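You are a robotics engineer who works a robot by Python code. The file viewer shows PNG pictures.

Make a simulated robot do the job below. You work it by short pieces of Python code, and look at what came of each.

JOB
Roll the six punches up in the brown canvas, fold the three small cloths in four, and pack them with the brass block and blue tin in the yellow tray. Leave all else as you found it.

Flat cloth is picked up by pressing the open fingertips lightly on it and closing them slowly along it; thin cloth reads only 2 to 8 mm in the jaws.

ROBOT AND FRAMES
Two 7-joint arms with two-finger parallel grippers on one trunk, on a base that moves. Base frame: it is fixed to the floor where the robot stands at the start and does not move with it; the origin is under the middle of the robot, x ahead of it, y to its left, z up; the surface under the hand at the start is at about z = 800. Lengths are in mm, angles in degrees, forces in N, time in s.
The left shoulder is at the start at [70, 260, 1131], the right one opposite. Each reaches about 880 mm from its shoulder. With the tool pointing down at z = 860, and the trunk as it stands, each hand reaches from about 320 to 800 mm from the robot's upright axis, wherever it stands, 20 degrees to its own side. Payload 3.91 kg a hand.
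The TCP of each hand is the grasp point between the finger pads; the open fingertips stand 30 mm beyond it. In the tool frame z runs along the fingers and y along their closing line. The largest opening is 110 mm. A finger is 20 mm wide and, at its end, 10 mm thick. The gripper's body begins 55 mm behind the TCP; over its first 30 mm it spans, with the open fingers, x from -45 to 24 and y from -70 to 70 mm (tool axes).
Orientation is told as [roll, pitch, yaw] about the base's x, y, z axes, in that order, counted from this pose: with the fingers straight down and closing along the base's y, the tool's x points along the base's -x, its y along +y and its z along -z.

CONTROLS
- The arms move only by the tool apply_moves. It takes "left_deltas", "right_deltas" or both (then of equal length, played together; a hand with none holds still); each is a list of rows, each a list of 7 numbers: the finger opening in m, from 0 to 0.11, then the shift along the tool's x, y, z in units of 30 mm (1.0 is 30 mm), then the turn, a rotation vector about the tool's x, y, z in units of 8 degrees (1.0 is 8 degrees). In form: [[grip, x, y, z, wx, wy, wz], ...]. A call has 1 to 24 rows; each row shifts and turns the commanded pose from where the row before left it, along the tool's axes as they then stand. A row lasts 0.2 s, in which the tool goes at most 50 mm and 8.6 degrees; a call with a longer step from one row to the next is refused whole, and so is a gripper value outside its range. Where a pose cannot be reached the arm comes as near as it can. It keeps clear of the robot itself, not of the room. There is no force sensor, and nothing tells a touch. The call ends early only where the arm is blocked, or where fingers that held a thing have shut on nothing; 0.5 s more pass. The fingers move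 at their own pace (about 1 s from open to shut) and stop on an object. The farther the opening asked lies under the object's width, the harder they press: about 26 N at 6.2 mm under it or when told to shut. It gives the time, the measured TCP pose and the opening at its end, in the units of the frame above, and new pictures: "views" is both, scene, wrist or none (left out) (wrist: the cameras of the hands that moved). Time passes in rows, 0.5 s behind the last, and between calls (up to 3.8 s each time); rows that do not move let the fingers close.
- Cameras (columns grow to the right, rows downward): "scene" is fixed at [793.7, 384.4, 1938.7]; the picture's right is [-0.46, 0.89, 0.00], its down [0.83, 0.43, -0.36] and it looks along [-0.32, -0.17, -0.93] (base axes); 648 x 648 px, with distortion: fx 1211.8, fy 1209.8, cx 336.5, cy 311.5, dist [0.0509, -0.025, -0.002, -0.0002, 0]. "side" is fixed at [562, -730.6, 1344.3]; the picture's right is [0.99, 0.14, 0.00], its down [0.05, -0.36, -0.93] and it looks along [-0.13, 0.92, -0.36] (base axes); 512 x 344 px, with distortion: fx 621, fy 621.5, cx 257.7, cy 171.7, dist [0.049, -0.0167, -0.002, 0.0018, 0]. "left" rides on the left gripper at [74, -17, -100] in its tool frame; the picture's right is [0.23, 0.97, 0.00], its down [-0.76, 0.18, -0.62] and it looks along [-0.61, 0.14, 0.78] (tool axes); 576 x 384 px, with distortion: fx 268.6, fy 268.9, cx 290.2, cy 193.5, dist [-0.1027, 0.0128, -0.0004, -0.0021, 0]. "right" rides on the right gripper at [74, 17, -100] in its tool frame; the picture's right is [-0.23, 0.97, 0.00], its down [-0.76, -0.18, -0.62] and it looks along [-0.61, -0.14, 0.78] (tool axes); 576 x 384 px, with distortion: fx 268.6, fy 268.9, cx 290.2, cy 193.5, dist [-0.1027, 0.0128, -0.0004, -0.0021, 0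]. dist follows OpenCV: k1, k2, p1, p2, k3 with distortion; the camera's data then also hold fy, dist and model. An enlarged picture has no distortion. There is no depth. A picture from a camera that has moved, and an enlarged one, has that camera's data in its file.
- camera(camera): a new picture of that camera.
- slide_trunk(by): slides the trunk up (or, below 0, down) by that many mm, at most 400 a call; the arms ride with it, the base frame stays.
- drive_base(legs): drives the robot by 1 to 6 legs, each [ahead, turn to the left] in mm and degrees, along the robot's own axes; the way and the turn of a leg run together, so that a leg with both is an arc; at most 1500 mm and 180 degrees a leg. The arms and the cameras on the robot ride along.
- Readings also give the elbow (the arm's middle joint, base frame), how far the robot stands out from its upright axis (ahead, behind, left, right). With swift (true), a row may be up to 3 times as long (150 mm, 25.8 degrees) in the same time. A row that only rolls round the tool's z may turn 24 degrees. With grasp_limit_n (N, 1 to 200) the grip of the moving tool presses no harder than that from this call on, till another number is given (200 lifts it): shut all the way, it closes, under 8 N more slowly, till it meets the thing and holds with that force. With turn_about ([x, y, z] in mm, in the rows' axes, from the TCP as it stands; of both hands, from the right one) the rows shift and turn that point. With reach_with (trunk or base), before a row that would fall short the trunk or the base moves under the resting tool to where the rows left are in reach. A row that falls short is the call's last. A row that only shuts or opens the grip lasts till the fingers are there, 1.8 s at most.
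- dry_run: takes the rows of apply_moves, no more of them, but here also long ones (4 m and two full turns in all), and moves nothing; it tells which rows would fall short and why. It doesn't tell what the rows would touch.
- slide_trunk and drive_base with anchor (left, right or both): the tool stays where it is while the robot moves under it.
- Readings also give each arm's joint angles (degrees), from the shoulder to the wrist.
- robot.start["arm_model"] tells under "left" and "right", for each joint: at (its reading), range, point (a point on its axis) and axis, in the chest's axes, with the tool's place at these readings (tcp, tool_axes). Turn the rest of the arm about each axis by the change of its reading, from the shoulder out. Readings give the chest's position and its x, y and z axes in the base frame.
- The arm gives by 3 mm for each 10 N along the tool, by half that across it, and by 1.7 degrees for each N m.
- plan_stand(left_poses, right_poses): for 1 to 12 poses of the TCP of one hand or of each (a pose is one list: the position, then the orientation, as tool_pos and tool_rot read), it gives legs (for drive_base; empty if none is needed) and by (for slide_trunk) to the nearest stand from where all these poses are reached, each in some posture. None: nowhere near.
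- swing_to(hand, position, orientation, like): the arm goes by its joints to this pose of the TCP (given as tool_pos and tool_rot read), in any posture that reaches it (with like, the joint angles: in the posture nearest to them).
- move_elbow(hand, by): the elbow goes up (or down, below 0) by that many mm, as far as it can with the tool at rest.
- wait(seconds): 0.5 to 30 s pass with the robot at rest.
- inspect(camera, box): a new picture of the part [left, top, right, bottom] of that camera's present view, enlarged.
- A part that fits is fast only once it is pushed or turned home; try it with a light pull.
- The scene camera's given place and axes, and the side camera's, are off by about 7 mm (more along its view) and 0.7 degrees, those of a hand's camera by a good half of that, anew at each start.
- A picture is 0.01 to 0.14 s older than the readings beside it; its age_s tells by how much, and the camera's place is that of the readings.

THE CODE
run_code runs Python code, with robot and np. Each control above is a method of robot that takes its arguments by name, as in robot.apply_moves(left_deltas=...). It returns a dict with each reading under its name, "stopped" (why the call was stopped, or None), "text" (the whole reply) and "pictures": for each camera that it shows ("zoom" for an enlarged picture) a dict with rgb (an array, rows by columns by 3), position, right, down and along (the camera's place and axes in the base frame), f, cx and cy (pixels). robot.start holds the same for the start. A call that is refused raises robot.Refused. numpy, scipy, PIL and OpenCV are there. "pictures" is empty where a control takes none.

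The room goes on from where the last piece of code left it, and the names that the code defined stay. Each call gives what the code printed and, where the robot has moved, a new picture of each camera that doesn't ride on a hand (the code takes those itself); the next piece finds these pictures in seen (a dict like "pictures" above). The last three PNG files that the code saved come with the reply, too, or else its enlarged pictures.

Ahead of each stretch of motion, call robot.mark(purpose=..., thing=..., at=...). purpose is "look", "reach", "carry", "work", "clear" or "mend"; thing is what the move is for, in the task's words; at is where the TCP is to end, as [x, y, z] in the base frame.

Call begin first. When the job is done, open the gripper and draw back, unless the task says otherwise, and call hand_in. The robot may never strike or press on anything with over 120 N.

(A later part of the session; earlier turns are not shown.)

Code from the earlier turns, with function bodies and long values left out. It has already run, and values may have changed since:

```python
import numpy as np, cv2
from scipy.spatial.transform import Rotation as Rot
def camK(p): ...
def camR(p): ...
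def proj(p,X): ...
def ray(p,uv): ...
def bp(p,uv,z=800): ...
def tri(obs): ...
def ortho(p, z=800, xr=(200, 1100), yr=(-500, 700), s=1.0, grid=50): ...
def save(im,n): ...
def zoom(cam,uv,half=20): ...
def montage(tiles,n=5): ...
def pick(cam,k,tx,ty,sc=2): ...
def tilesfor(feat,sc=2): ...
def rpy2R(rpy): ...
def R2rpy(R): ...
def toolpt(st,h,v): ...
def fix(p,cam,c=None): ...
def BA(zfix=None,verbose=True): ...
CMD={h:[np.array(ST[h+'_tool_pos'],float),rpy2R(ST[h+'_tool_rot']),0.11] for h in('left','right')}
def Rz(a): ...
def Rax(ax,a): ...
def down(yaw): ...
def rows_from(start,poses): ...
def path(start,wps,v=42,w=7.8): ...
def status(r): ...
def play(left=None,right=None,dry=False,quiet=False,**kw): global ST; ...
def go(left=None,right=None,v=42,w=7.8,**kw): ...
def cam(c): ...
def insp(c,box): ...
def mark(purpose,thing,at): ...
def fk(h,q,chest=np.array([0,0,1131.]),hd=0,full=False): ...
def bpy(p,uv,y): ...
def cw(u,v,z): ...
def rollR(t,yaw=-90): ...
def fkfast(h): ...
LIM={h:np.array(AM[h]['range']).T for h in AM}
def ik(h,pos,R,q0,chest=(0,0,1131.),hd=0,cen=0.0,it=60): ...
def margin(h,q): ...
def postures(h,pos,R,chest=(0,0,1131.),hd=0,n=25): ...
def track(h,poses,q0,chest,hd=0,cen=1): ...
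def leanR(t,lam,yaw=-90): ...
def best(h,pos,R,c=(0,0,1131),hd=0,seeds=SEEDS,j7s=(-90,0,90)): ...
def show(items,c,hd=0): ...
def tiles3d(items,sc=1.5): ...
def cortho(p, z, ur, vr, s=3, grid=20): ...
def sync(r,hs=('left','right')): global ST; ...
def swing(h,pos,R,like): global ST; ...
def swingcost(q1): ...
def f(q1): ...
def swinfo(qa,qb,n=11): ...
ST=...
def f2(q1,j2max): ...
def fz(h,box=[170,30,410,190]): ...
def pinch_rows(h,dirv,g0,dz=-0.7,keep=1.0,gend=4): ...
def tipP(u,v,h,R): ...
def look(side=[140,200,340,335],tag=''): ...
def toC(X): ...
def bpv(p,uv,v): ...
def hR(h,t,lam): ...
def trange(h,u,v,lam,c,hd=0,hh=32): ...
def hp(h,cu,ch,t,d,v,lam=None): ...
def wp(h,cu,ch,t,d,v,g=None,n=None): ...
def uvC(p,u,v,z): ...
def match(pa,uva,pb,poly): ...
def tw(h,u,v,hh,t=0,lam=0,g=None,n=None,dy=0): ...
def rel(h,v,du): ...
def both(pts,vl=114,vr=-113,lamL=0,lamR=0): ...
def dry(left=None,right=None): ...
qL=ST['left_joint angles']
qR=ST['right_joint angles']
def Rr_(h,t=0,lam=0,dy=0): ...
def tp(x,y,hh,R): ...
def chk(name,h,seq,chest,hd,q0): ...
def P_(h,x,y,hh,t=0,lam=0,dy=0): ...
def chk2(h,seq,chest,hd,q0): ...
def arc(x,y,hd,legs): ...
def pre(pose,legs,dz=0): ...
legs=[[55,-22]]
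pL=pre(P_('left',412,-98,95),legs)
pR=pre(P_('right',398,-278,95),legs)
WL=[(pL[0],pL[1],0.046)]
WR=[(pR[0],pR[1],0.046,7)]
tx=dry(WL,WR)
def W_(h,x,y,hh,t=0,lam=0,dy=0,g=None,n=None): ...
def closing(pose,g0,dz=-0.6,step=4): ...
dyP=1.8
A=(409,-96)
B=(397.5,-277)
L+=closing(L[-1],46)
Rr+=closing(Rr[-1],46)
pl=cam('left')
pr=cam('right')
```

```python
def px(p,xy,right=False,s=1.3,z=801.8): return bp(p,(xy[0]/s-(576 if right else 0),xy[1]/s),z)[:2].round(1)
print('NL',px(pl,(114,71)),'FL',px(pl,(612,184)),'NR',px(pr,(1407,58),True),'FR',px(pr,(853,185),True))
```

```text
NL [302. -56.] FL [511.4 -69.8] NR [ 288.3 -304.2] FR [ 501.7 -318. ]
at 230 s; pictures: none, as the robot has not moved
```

```python
Ud=np.array([np.cos(np.radians(-3.8)),np.sin(np.radians(-3.8))])
def sh(A,du,Ud=Ud): return tuple(np.array(A)+du*Ud)
WL=[W_('left',*sh(A,-2),20,dy=dyP,g=0,n=2),W_('left',*sh(A,-25),122,dy=dyP,g=0,n=5)]
WR=[W_('right',*sh(B,-2),20,dy=dyP,g=0,n=2),W_('right',*sh(B,-25),122,dy=dyP,g=0,n=5)]
WL2=[W_('left',*sh(A,du),hh,t=t,dy=dyP,g=0,n=n) for du,hh,t,n in((-5,104,0,2),(25,88,5,2),(65,50,15,3),(105,8,28,4))]
WR2=[W_('right',*sh(B,du),hh,t=t,dy=dyP,g=0,n=n) for du,hh,t,n in((-5,104,0,2),(25,88,5,2),(65,50,15,3),(105,8,28,4))]
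tx=dry(WL+WL2,WR+WR2); print(tx)
if 'every row' in tx:
    mark('work','pink cloth',WL[-1][0])
    r=go(left=WL,right=WR)
    pl=cam('left'); pr=cam('right')
    save(cv2.resize(np.hstack([pl['rgb'],pr['rgb']]),None,fx=1.3,fy=1.3,interpolation=cv2.INTER_CUBIC),'lr')
    save(np.hstack([fz('left'),fz('right')]),'f')
```

```text
every row is in reach
left [384.9, -94.8, 952.8] [0.1, 0.1, -93.9] gap 2.4 err [ 0.8 -0.5 -0.5] q [101.1, -7.7, -107.8, 124.0, -68.0, -1.3, 147.8]
right [373.7, -275.3, 952.4] [-0.2, 0.0, 86.3] gap 2.4 err [ 1.1  0.  -0.9] q [104.8, 22.2, -118.5, 133.8, -64.1, -5.4, 88.7]
t 232.5 stopped None chest [89.4, 26.4, 1245.9]
at 234 s; pictures: scene, side, lr.png, f.png
```

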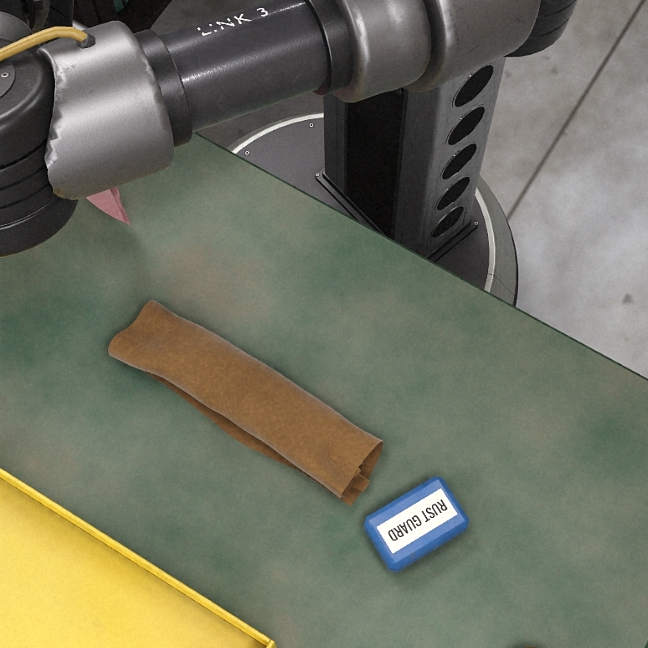

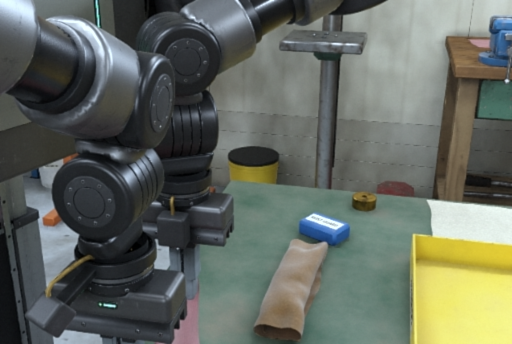

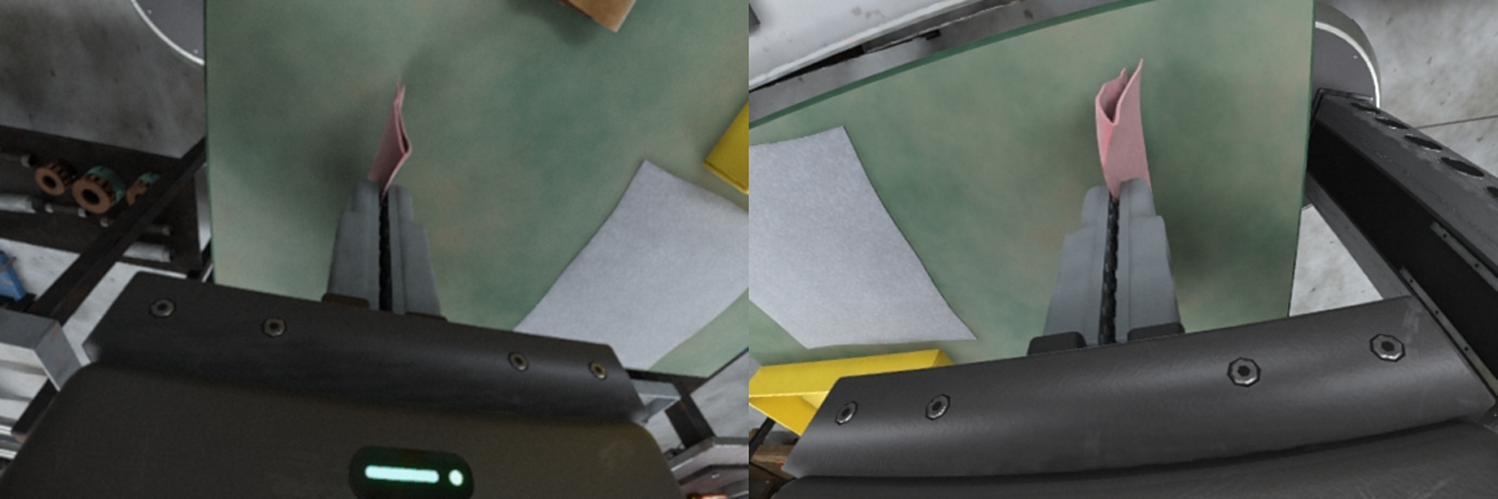

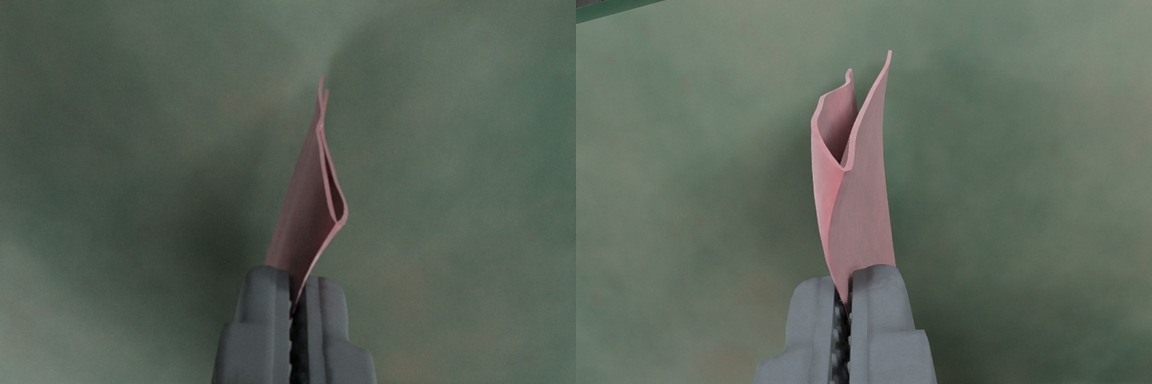

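```python
rel=((118,13,24,30,2),(138,14,12,40,2),(135,70,0,46,3))
WL3=[W_('left',*sh(A,du),hh,t=t,dy=dyP,g=g/1000,n=n) for du,hh,t,g,n in rel]
WR3=[W_('right',*sh(B,du),hh,t=t,dy=dyP,g=g/1000,n=n) for du,hh,t,g,n in rel]
tx=dry(WL2+WL3,WR2+WR3); print(tx)
if 'every row' in tx:
    mark('work','pink cloth',WL2[-1][0])
    r=go(left=WL2,right=WR2,quiet=True)
    f1=np.hstack([fz('left'),fz('right')])
    mark('clear','pink cloth',WL3[-1][0])
    r=go(left=WL3,right=WR3)
    pl=cam('left'); pr=cam('right')
    save(cv2.resize(np.hstack([pl['rgb'],pr['rgb']]),None,fx=1.3,fy=1.3,interpolation=cv2.INTER_CUBIC),'lr')
    save(f1,'f')
    save(np.hstack([ortho(pl,803,(330,600),(-370,0),s=2,grid=50),ortho(pr,803,(330,600),(-370,0),s=2,grid=50)]),'o')
```

```text
every row is in reach
left [544.8, -105.5, 900.8] [-0.2, 0.0, -93.7] gap 46.6 err [ 1.1 -0.6 -0.5] q [96.6, 3.3, -118.0, 98.6, -61.7, 2.8, 112.4]
right [533.3, -286.4, 901.0] [-0.1, -0.2, 86.0] gap 46.9 err [ 1.1 -0.5 -0.3] q [97.5, 12.3, -121.3, 92.9, -59.7, 5.9, 62.2]
t 239.2 stopped None chest [88.9, 26.3, 1247.1]
at 239 s; pictures: scene, side, lr.png, f.png, o.png
```

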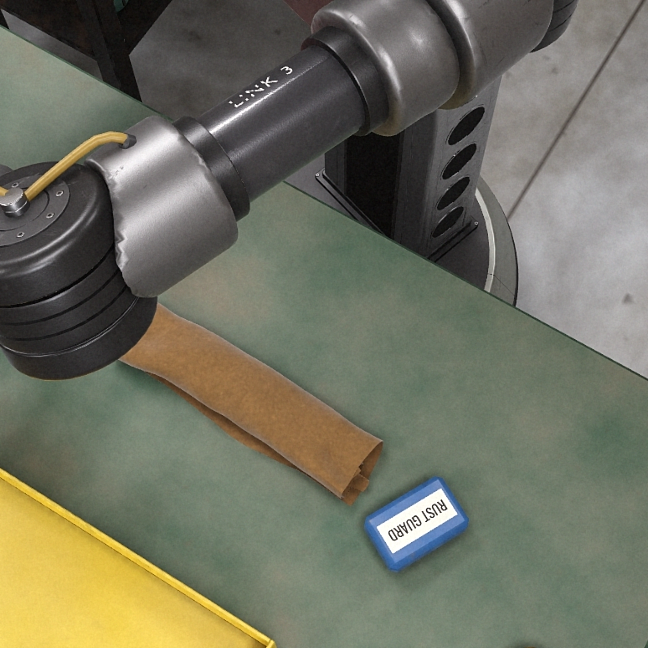

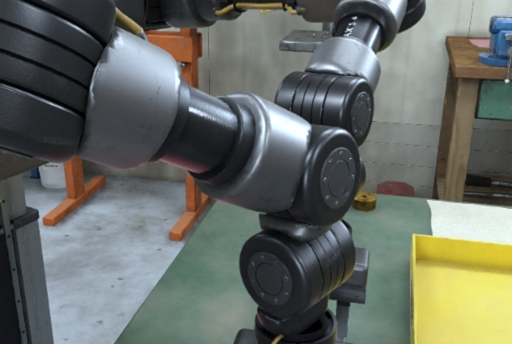

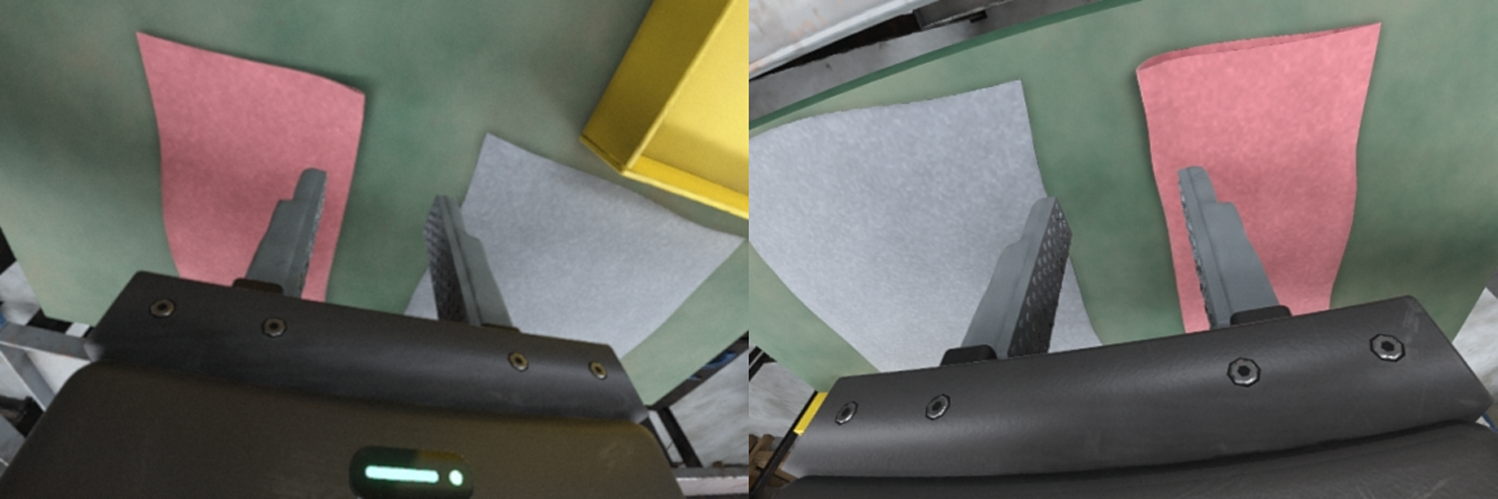

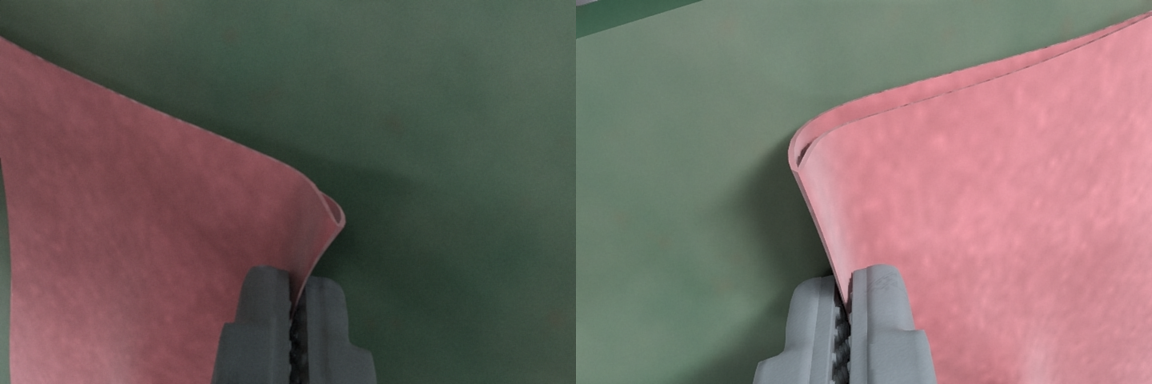

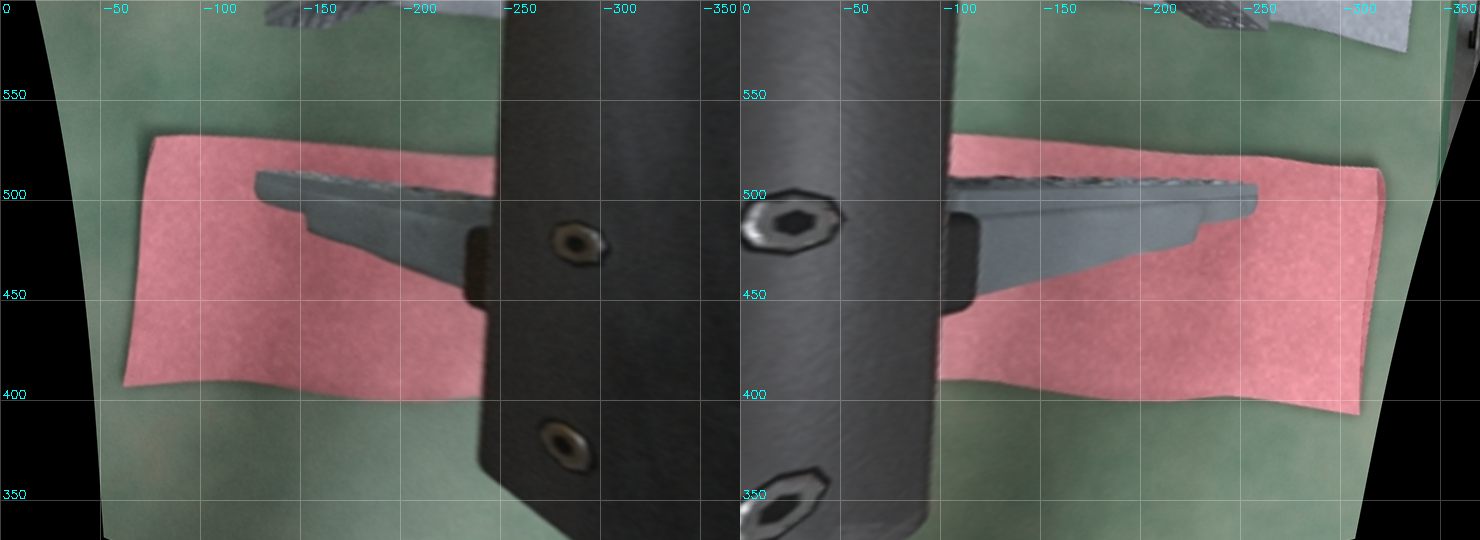

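```python
dy2=91.1; Cp=(462,-192)
WL=[W_('left',535,20,95,dy=dyP,g=0.046,n=4),W_('left',520,130,100,dy=dyP,g=0.046,n=5)]
WR=[W_('right',490,-235,55,dy=55,g=0.046,n=7),W_('right',*Cp,16,dy=dy2,g=0.046,n=5),W_('right',*Cp,-1,dy=dy2,g=0.046,n=2)]
tx=dry(WL,WR); print(tx)
if 'every row' in tx:
    L=path(CMD['left'],WL); Rr=path(CMD['right'],WR); Rr+=closing(Rr[-1],46)
    mark('reach','pink cloth',Rr[-1][0])
    r=play(L,Rr)
    pl=cam('left'); pr=cam('right')
    save(cv2.resize(np.hstack([pl['rgb'],pr['rgb']]),None,fx=1.3,fy=1.3,interpolation=cv2.INTER_CUBIC),'lr')
    save(cv2.resize(fz('right',[120,0,460,226]),None,fx=1.6,fy=1.6,interpolation=cv2.INTER_CUBIC),'f')
```

```text
every row is in reach
left [520.6, 129.8, 931.0] [-0.2, 0.0, -93.7] gap 46.6 err [ 0.6 -0.2 -0.3] q [103.3, 36.3, -124.6, 137.0, -63.5, -11.1, 113.0]
right [463.1, -190.7, 831.9] [-0.1, 0.1, 175.4] gap 2.4 err [1.1 1.3 2.2] q [90.7, 2.6, -125.5, 103.0, -54.9, -6.8, -9.3]
t 250.0 stopped None chest [88.4, 27.1, 1247.5]
at 250 s; pictures: scene, side, lr.png, f.png
```

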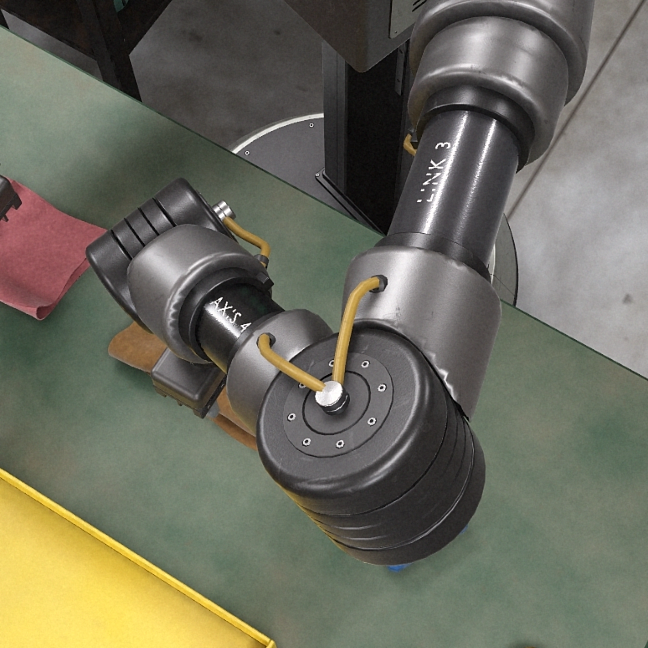

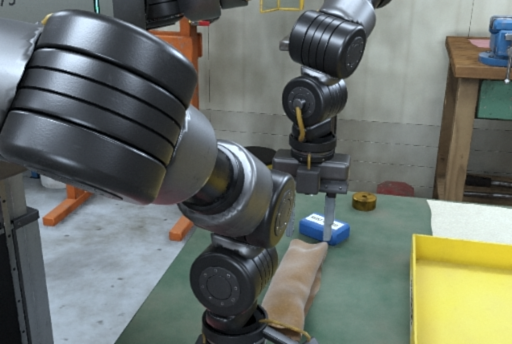

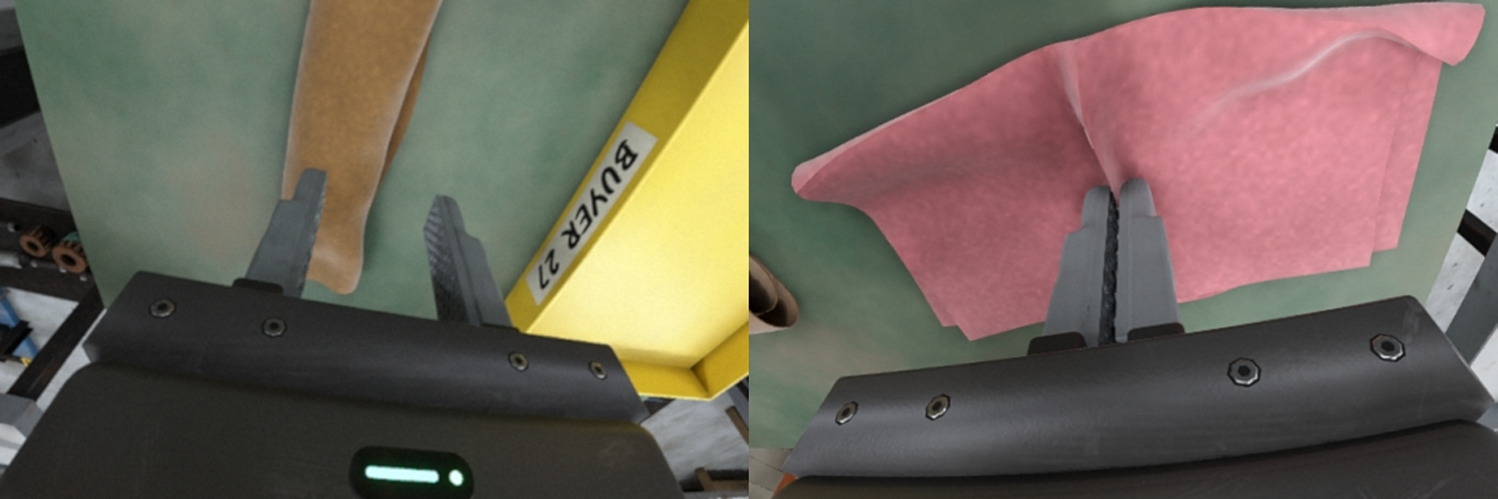

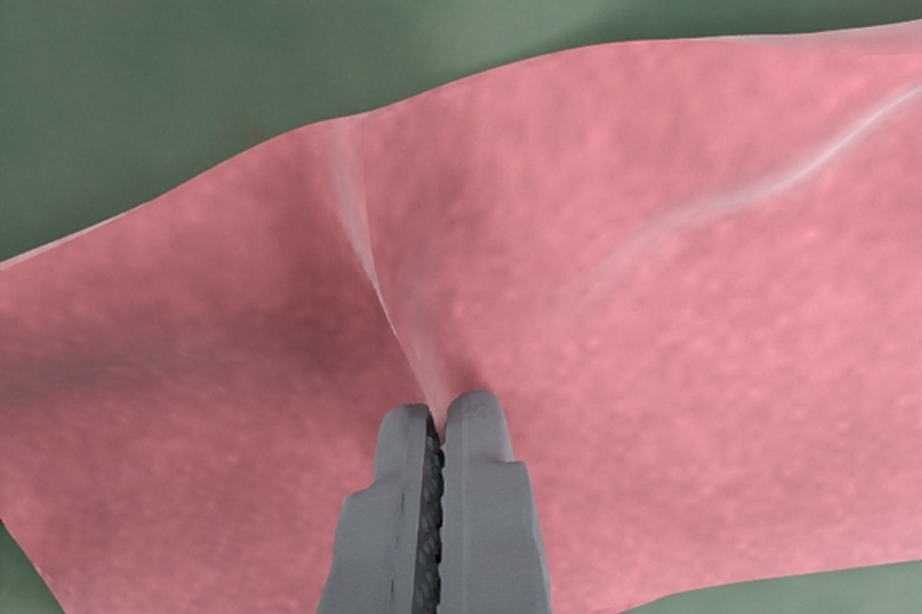

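```python
p,R,_=CMD['right']
mark('mend','pink cloth',p)
r=play(None,[[p,R,g/1000] for g in (12,17,22,27,32,37,42,47)])
pr=cam('right')
save(cv2.resize(pr['rgb'],None,fx=2,fy=2,interpolation=cv2.INTER_CUBIC),'lr')
save(ortho(pr,802.5,(360,560),(-350,-40),s=3,grid=20),'o')
```

```text
left [520.7, 129.5, 931.0] [-0.2, 0.0, -93.7] gap 46.6 err [ 0.7 -0.5 -0.3] q [103.3, 36.3, -124.6, 137.0, -63.5, -11.1, 113.0]
right [463.1, -192.0, 832.0] [0.0, 0.3, 175.6] gap 45.2 err [1.1 0.  2.3] q [90.7, 2.7, -125.5, 103.2, -55.0, -7.2, -9.4]
t 253.4 stopped None chest [88.5, 26.8, 1247.6]
at 253 s; pictures: scene, side, lr.png, o.png
```

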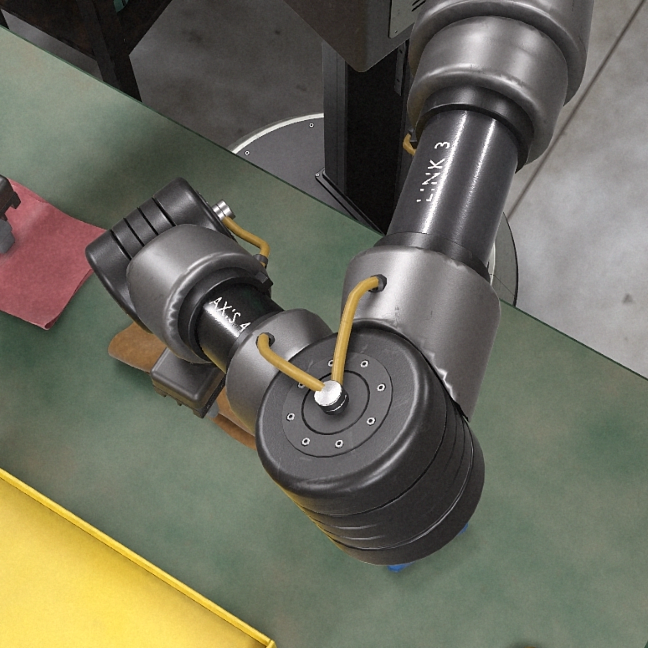

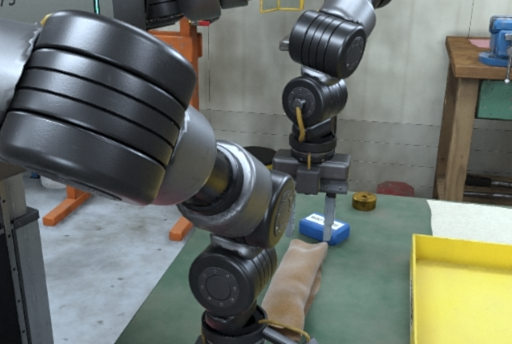

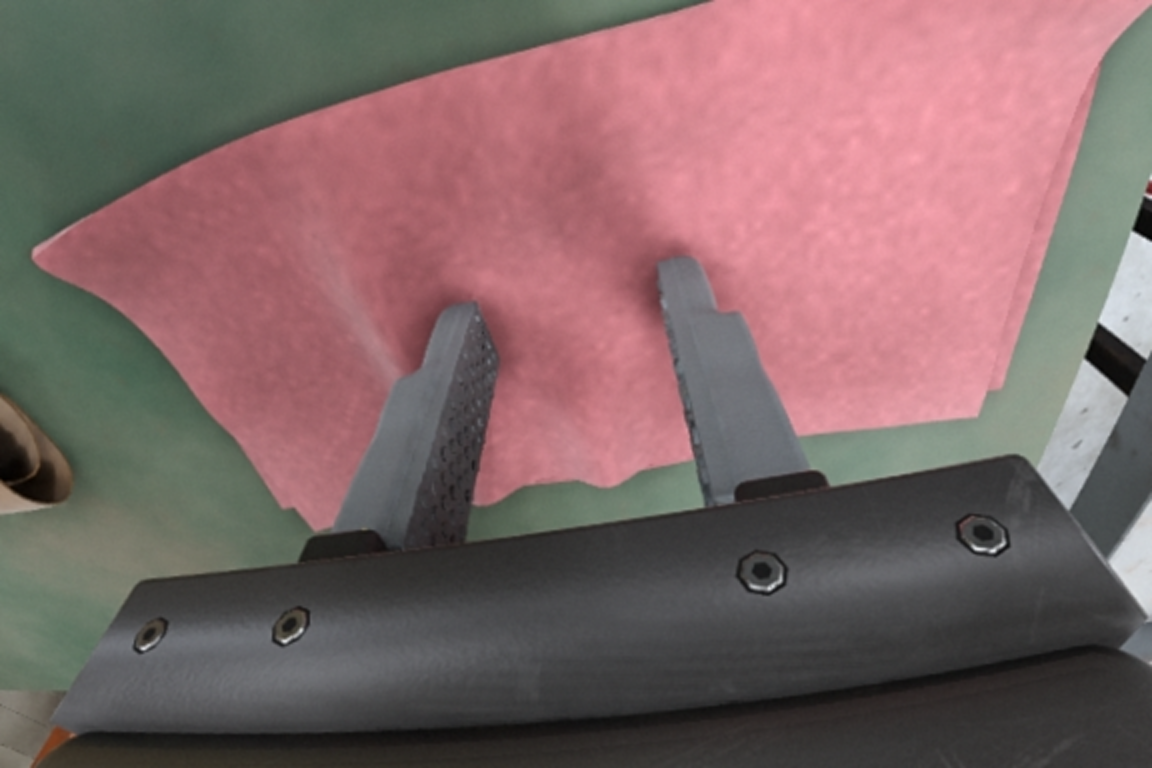

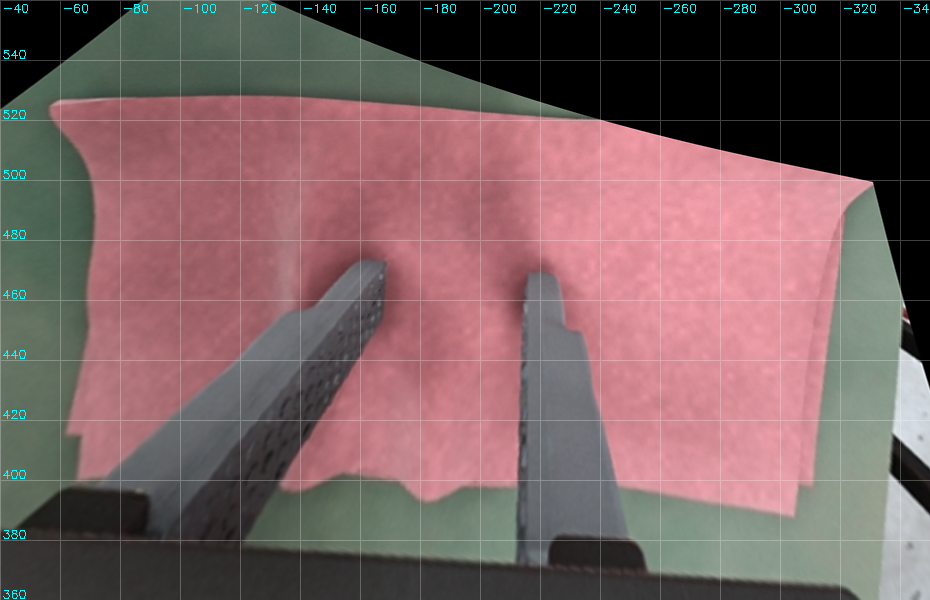

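```python
def RR(yaw,lean_dir=0,lean=0,tilt_dir=0,tilt=0):
    """tool down with given yaw; top leans by `lean` toward azimuth lean_dir, then by `tilt` toward azimuth tilt_dir"""
    ax=lambda a: np.array([-np.sin(np.radians(a)),np.cos(np.radians(a)),0])
    return Rax(ax(tilt_dir),tilt)@Rax(ax(lean_dir),lean)@down(yaw)
def Q_(x,y,hh,R): return (tp(x,y,hh,R),R)
chest=np.array(ST['chest position']); hd=ST['robot x, y, heading'][2]
qL=ST['left_joint angles']; qR=ST['right_joint angles']
print(LIM)
a=-4.5
for lean in (12,18):
  for tl in (0,15,28):
    RL=RR(a+180,a,lean); RLt=RR(a+180,a,lean,a+90,tl)
    RRn=RR(a+180,a+180,lean); RRt=RR(a+180,a+180,lean,a+90,tl)
    s=fk('left',qL,chest,hd); m1,q1=chk2('left',[s,Q_(530,-100,60,RL),Q_(525,-198,0,RL),Q_(523,-220,122,RL),Q_(533,-95,8,RLt)],chest,hd,qL)
    s=fk('right',qR,chest,hd); m2,q2=chk2('right',[s,Q_(415,-187,0,RRn),Q_(413,-210,122,RRn),Q_(423,-85,8,RRt)],chest,hd,qR)
    print(lean,tl,'L far',m1,q1.round(),'R near',m2,q2.round())
```

```text
{'left': array([[ -66.,  -23., -147.,    2.,  -84., -115., -172.],
       [ 170.,  147.,  147.,  144.,   84.,  115.,  172.]]), 'right': array([[ -66.,  -23., -147.,    2.,  -84., -115., -172.],
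       [ 170.,  147.,  147.,  144.,   84.,  115.,  172.]])}
12 0 L far [18, 11, 10, 16] [  88.    5. -119.   87.  -59.   11.   10.] R near [21, 10, 10] [  88.  -13. -123.  113.  -64.  -26.   18.]
12 15 L far [18, 11, 10, 21] [  83.   17. -113.   96.  -50.    2.    3.] R near [21, 10, -5] [  83.  -22. -120.  104.  -83.  -19.   21.]
12 28 L far [18, 11, 10, 25] [  77.   27. -109.  101.  -40.   -2.   -7.] R near [21, 10, -58] [  84.  -22. -122.  100.  -83.  -15.   15.]
18 0 L far [19, 10, 9, 16] [  87.    5. -120.   82.  -58.   19.    6.] R near [18, 6, 7] [  87.  -16. -125.  116.  -67.  -33.   24.]
18 15 L far [19, 10, 9, 21] [  83.   17. -113.   91.  -50.   10.   -1.] R near [18, 6, -16] [  83.  -22. -122.  107.  -83.  -25.   25.]
18 28 L far [19, 10, 9, 24] [  77.   26. -109.   95.  -41.    8.  -10.] R near [18, 6, -66] [  84.  -22. -124.  103.  -83.  -20.   18.]
at 253 s; pictures: none, as the robot has not moved
```

```python
p,R,g=CMD['right']
d=np.array([np.cos(np.radians(-4.5)),np.sin(np.radians(-4.5)),0])
mark('mend','pink cloth',p+13*d)
r=go(right=[(p+13*d,R,0.05,4)])
pr=cam('right')
save(cv2.resize(pr['rgb'],None,fx=2,fy=2,interpolation=cv2.INTER_CUBIC),'lr')
save(ortho(pr,802.5,(360,560),(-350,-40),s=3,grid=20),'o')
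z=insp('right',[220,190,380,296]); save(cv2.resize(z['rgb'],None,fx=1.6,fy=1.6,interpolation=cv2.INTER_CUBIC),'f')
```

```text
left [520.3, 129.6, 931.2] [-0.1, 0.0, -93.7] gap 46.6 err [ 0.3 -0.4 -0.1] q [103.3, 36.3, -124.6, 137.0, -63.5, -11.1, 113.0]
right [474.7, -192.6, 832.0] [0.1, -0.2, 175.8] gap 48.6 err [-0.3  0.4  2.3] q [90.7, 2.2, -125.4, 100.1, -55.0, -4.9, -11.6]
t 254.5 stopped None chest [88.0, 27.0, 1247.6]
at 255 s; pictures: scene, side, lr.png, o.png, f.png
```

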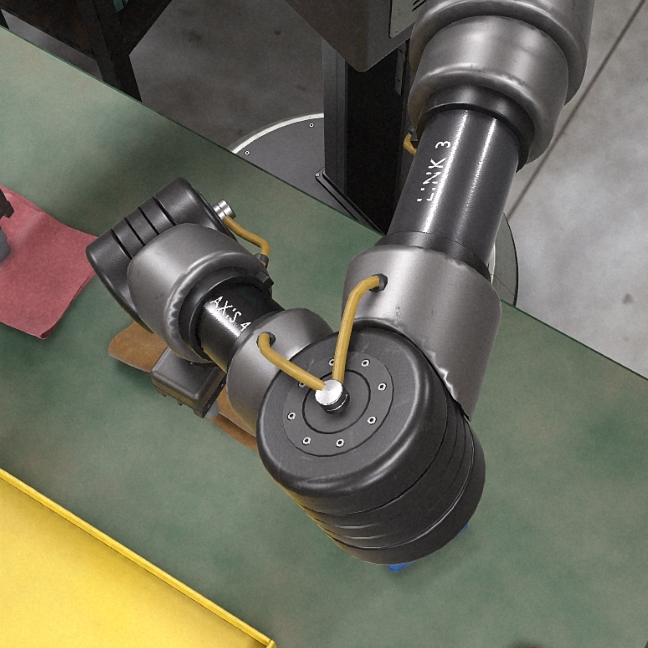

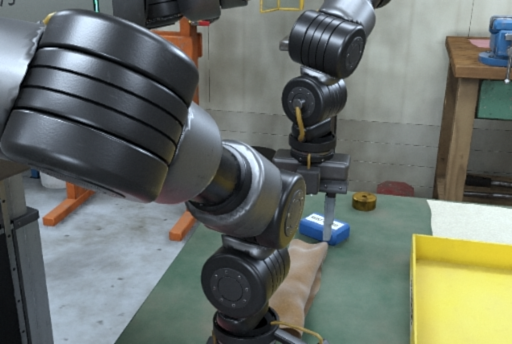

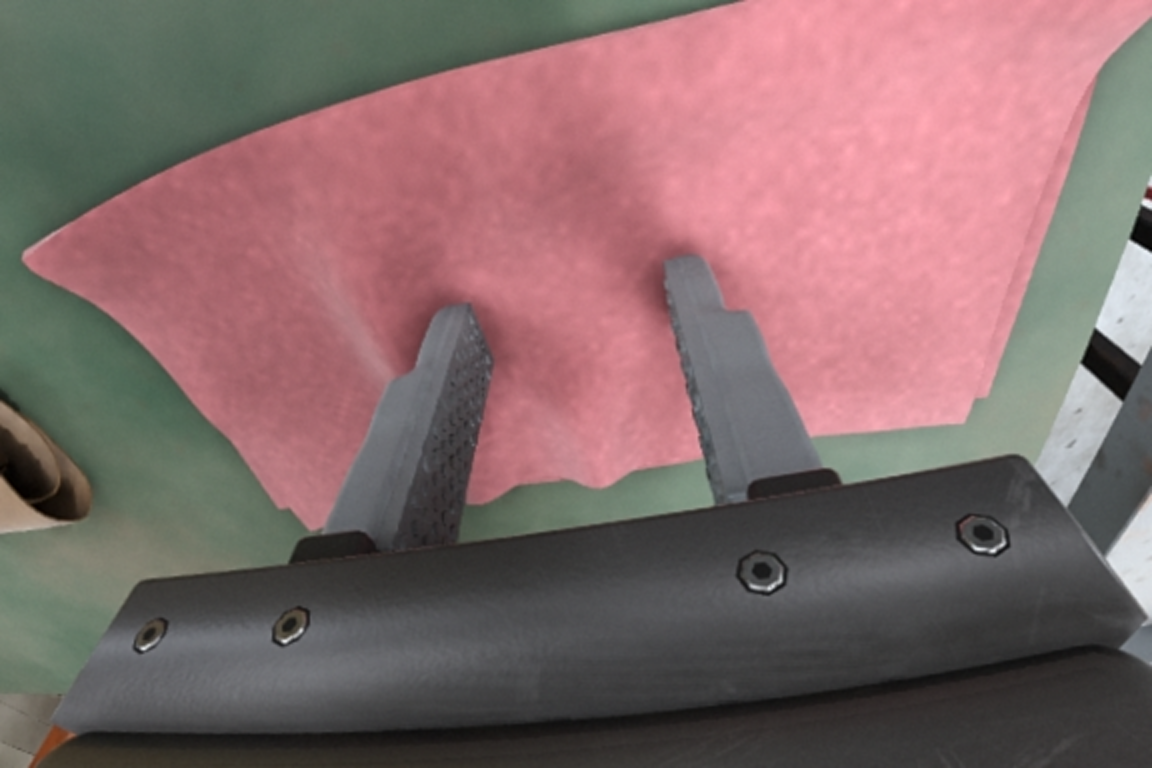

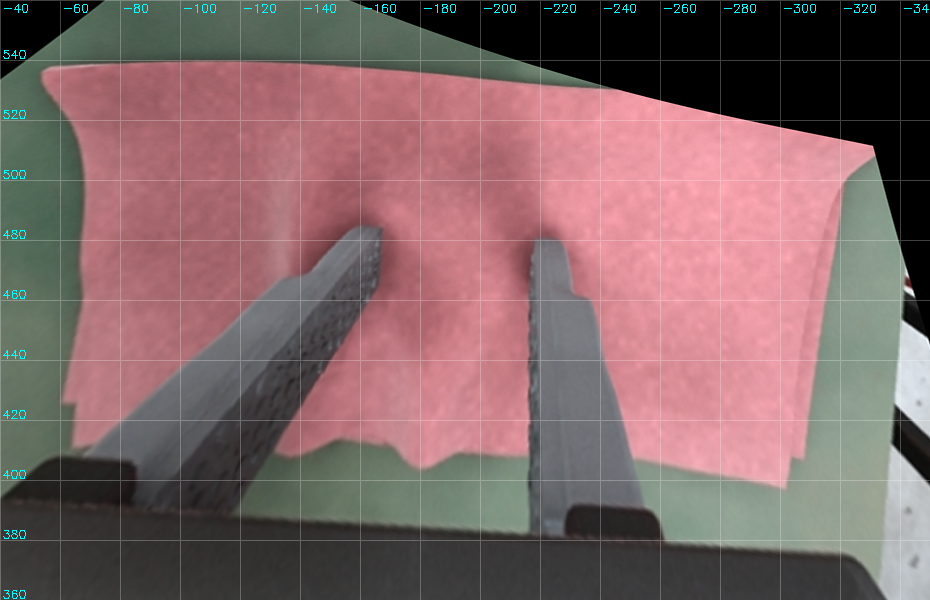

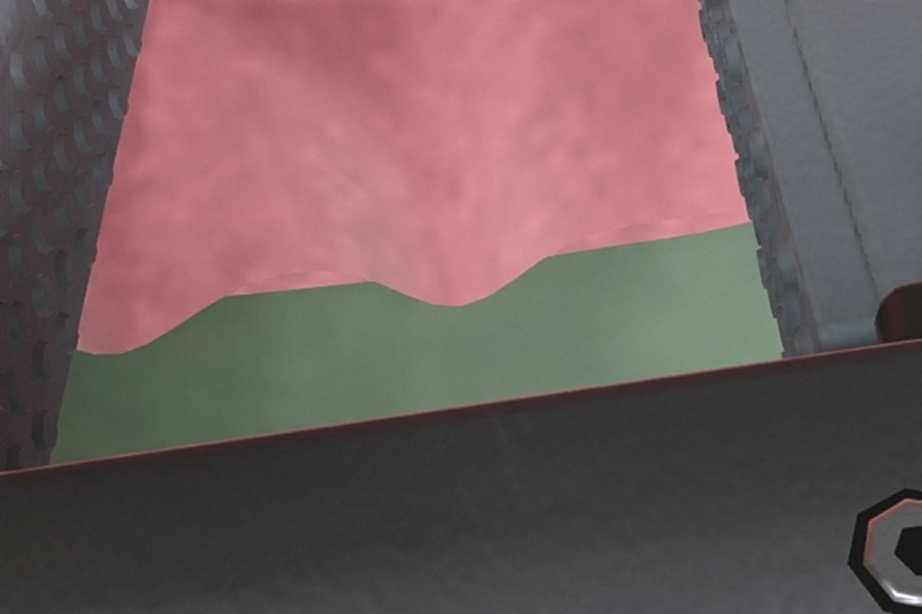

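```python
a=-4.2
RL=RR(a+180,a,18); RRn=RR(a+180,a+180,18)
def Wq(x,y,hh,R,g,n=None): return (tp(x,y,hh,R),R,g/1000) if n is None else (tp(x,y,hh,R),R,g/1000,n)
def mid(R1,R2,s): return R1@Rot.from_rotvec(Rot.from_matrix(R1.T@R2).as_rotvec()*s).as_matrix()
Rl0=CMD['left'][1]; Rr0=CMD['right'][1]
WR=[Wq(473,-193,14,Rr0,52,2),Wq(432,-185.6,22,RRn,62,4)]
WL=[Wq(530,-40,80,mid(Rl0,RL,0.55),52,7),Wq(530,-165,45,mid(Rl0,RL,0.9),56,4),Wq(522.5,-192.3,16,RL,56,3)]
tx=dry(WL,WR); print(tx)
if 'every row' in tx:
    mark('reach','pink cloth',WL[-1][0])
    r=go(left=WL,right=WR)
    pl=cam('left'); pr=cam('right')
    save(cv2.resize(np.hstack([pl['rgb'],pr['rgb']]),None,fx=1.3,fy=1.3,interpolation=cv2.INTER_CUBIC),'lr')
    save(np.vstack([ortho(pl,803,(390,570),(-350,-40),s=2.5,grid=20),ortho(pr,803,(390,570),(-350,-40),s=2.5,grid=20)]),'o')
```

```text
every row is in reach
left [532.7, -194.1, 845.9] [-0.1, -18.3, 175.8] gap 56.8 err [ 1.  -1.1  0.1] q [89.0, -12.1, -127.3, 63.0, -52.8, 33.0, 8.9]
right [423.7, -184.9, 851.4] [-0.2, 17.8, 175.7] gap 62.6 err [ 0.9  0.  -0.4] q [92.2, 0.8, -128.4, 123.6, -58.6, -35.8, 10.2]
t 258.0 stopped None chest [89.1, 26.3, 1245.2]
at 258 s; pictures: scene, side, lr.png, o.png
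```

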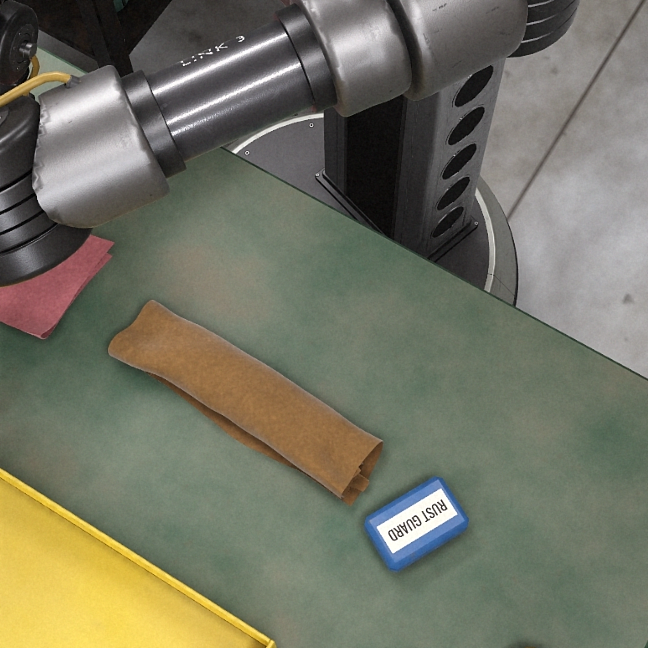

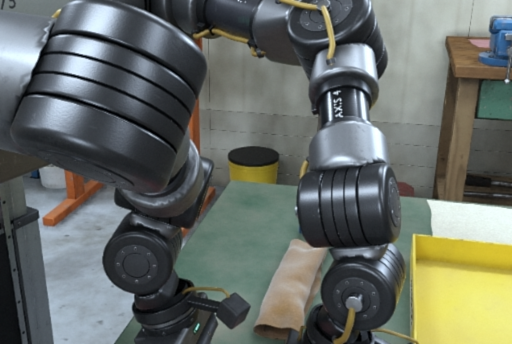

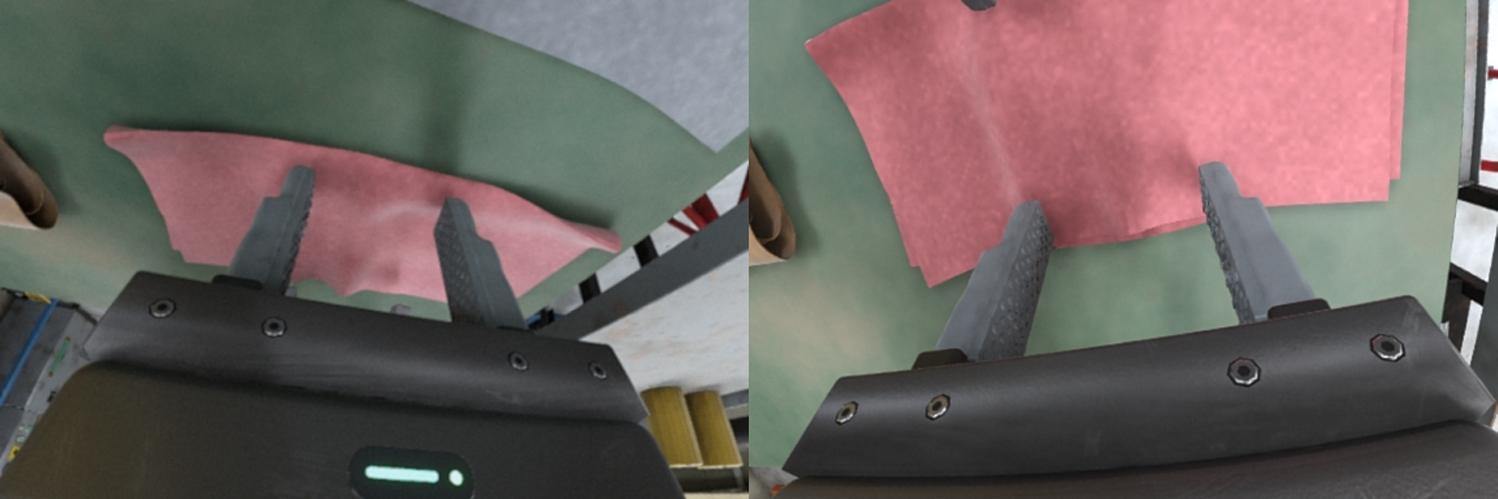

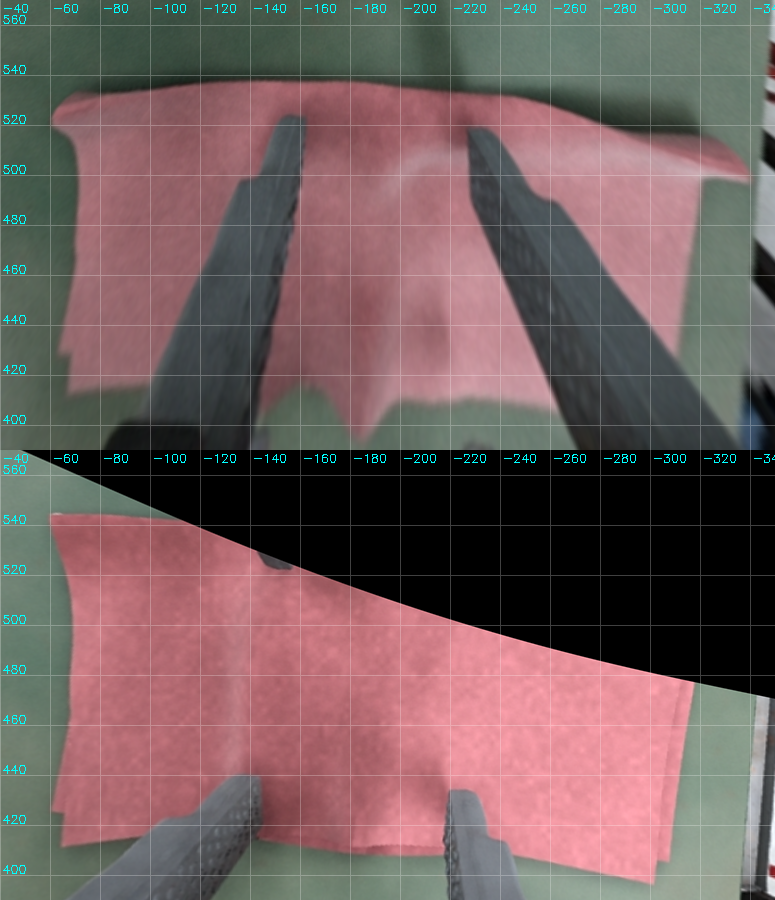

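```python
L=path(CMD['left'],[Wq(524,-192.4,1.3,RL,56,3)]); L+=closing(L[-1],56)
mark('reach','pink cloth',L[-1][0])
r=play(L,None)
pl=cam('left'); pr=cam('right')
save(cv2.resize(np.hstack([pl['rgb'],pr['rgb']]),None,fx=1.3,fy=1.3,interpolation=cv2.INTER_CUBIC),'lr')
save(np.hstack([fz('left',[170,70,410,230]),fz('right',[170,70,410,230])]),'f')
save(np.vstack([ortho(pl,803,(390,570),(-350,-40),s=2.5,grid=20),ortho(pr,803,(390,570),(-350,-40),s=2.5,grid=20)]),'o')
```

```text
left [534.5, -193.6, 832.9] [0.1, -18.3, 175.9] gap 3.7 err [ 1.3 -0.5  2.4] q [86.0, -12.3, -125.8, 59.3, -55.5, 31.7, 5.3]
right [423.1, -184.6, 851.6] [-0.2, 17.9, 175.7] gap 62.6 err [ 0.3  0.3 -0.2] q [92.0, 0.8, -128.5, 123.4, -58.5, -35.9, 10.0]
t 266.3 stopped None chest [88.2, 26.8, 1246.5]
at 266 s; pictures: scene, side, lr.png, f.png, o.png
```

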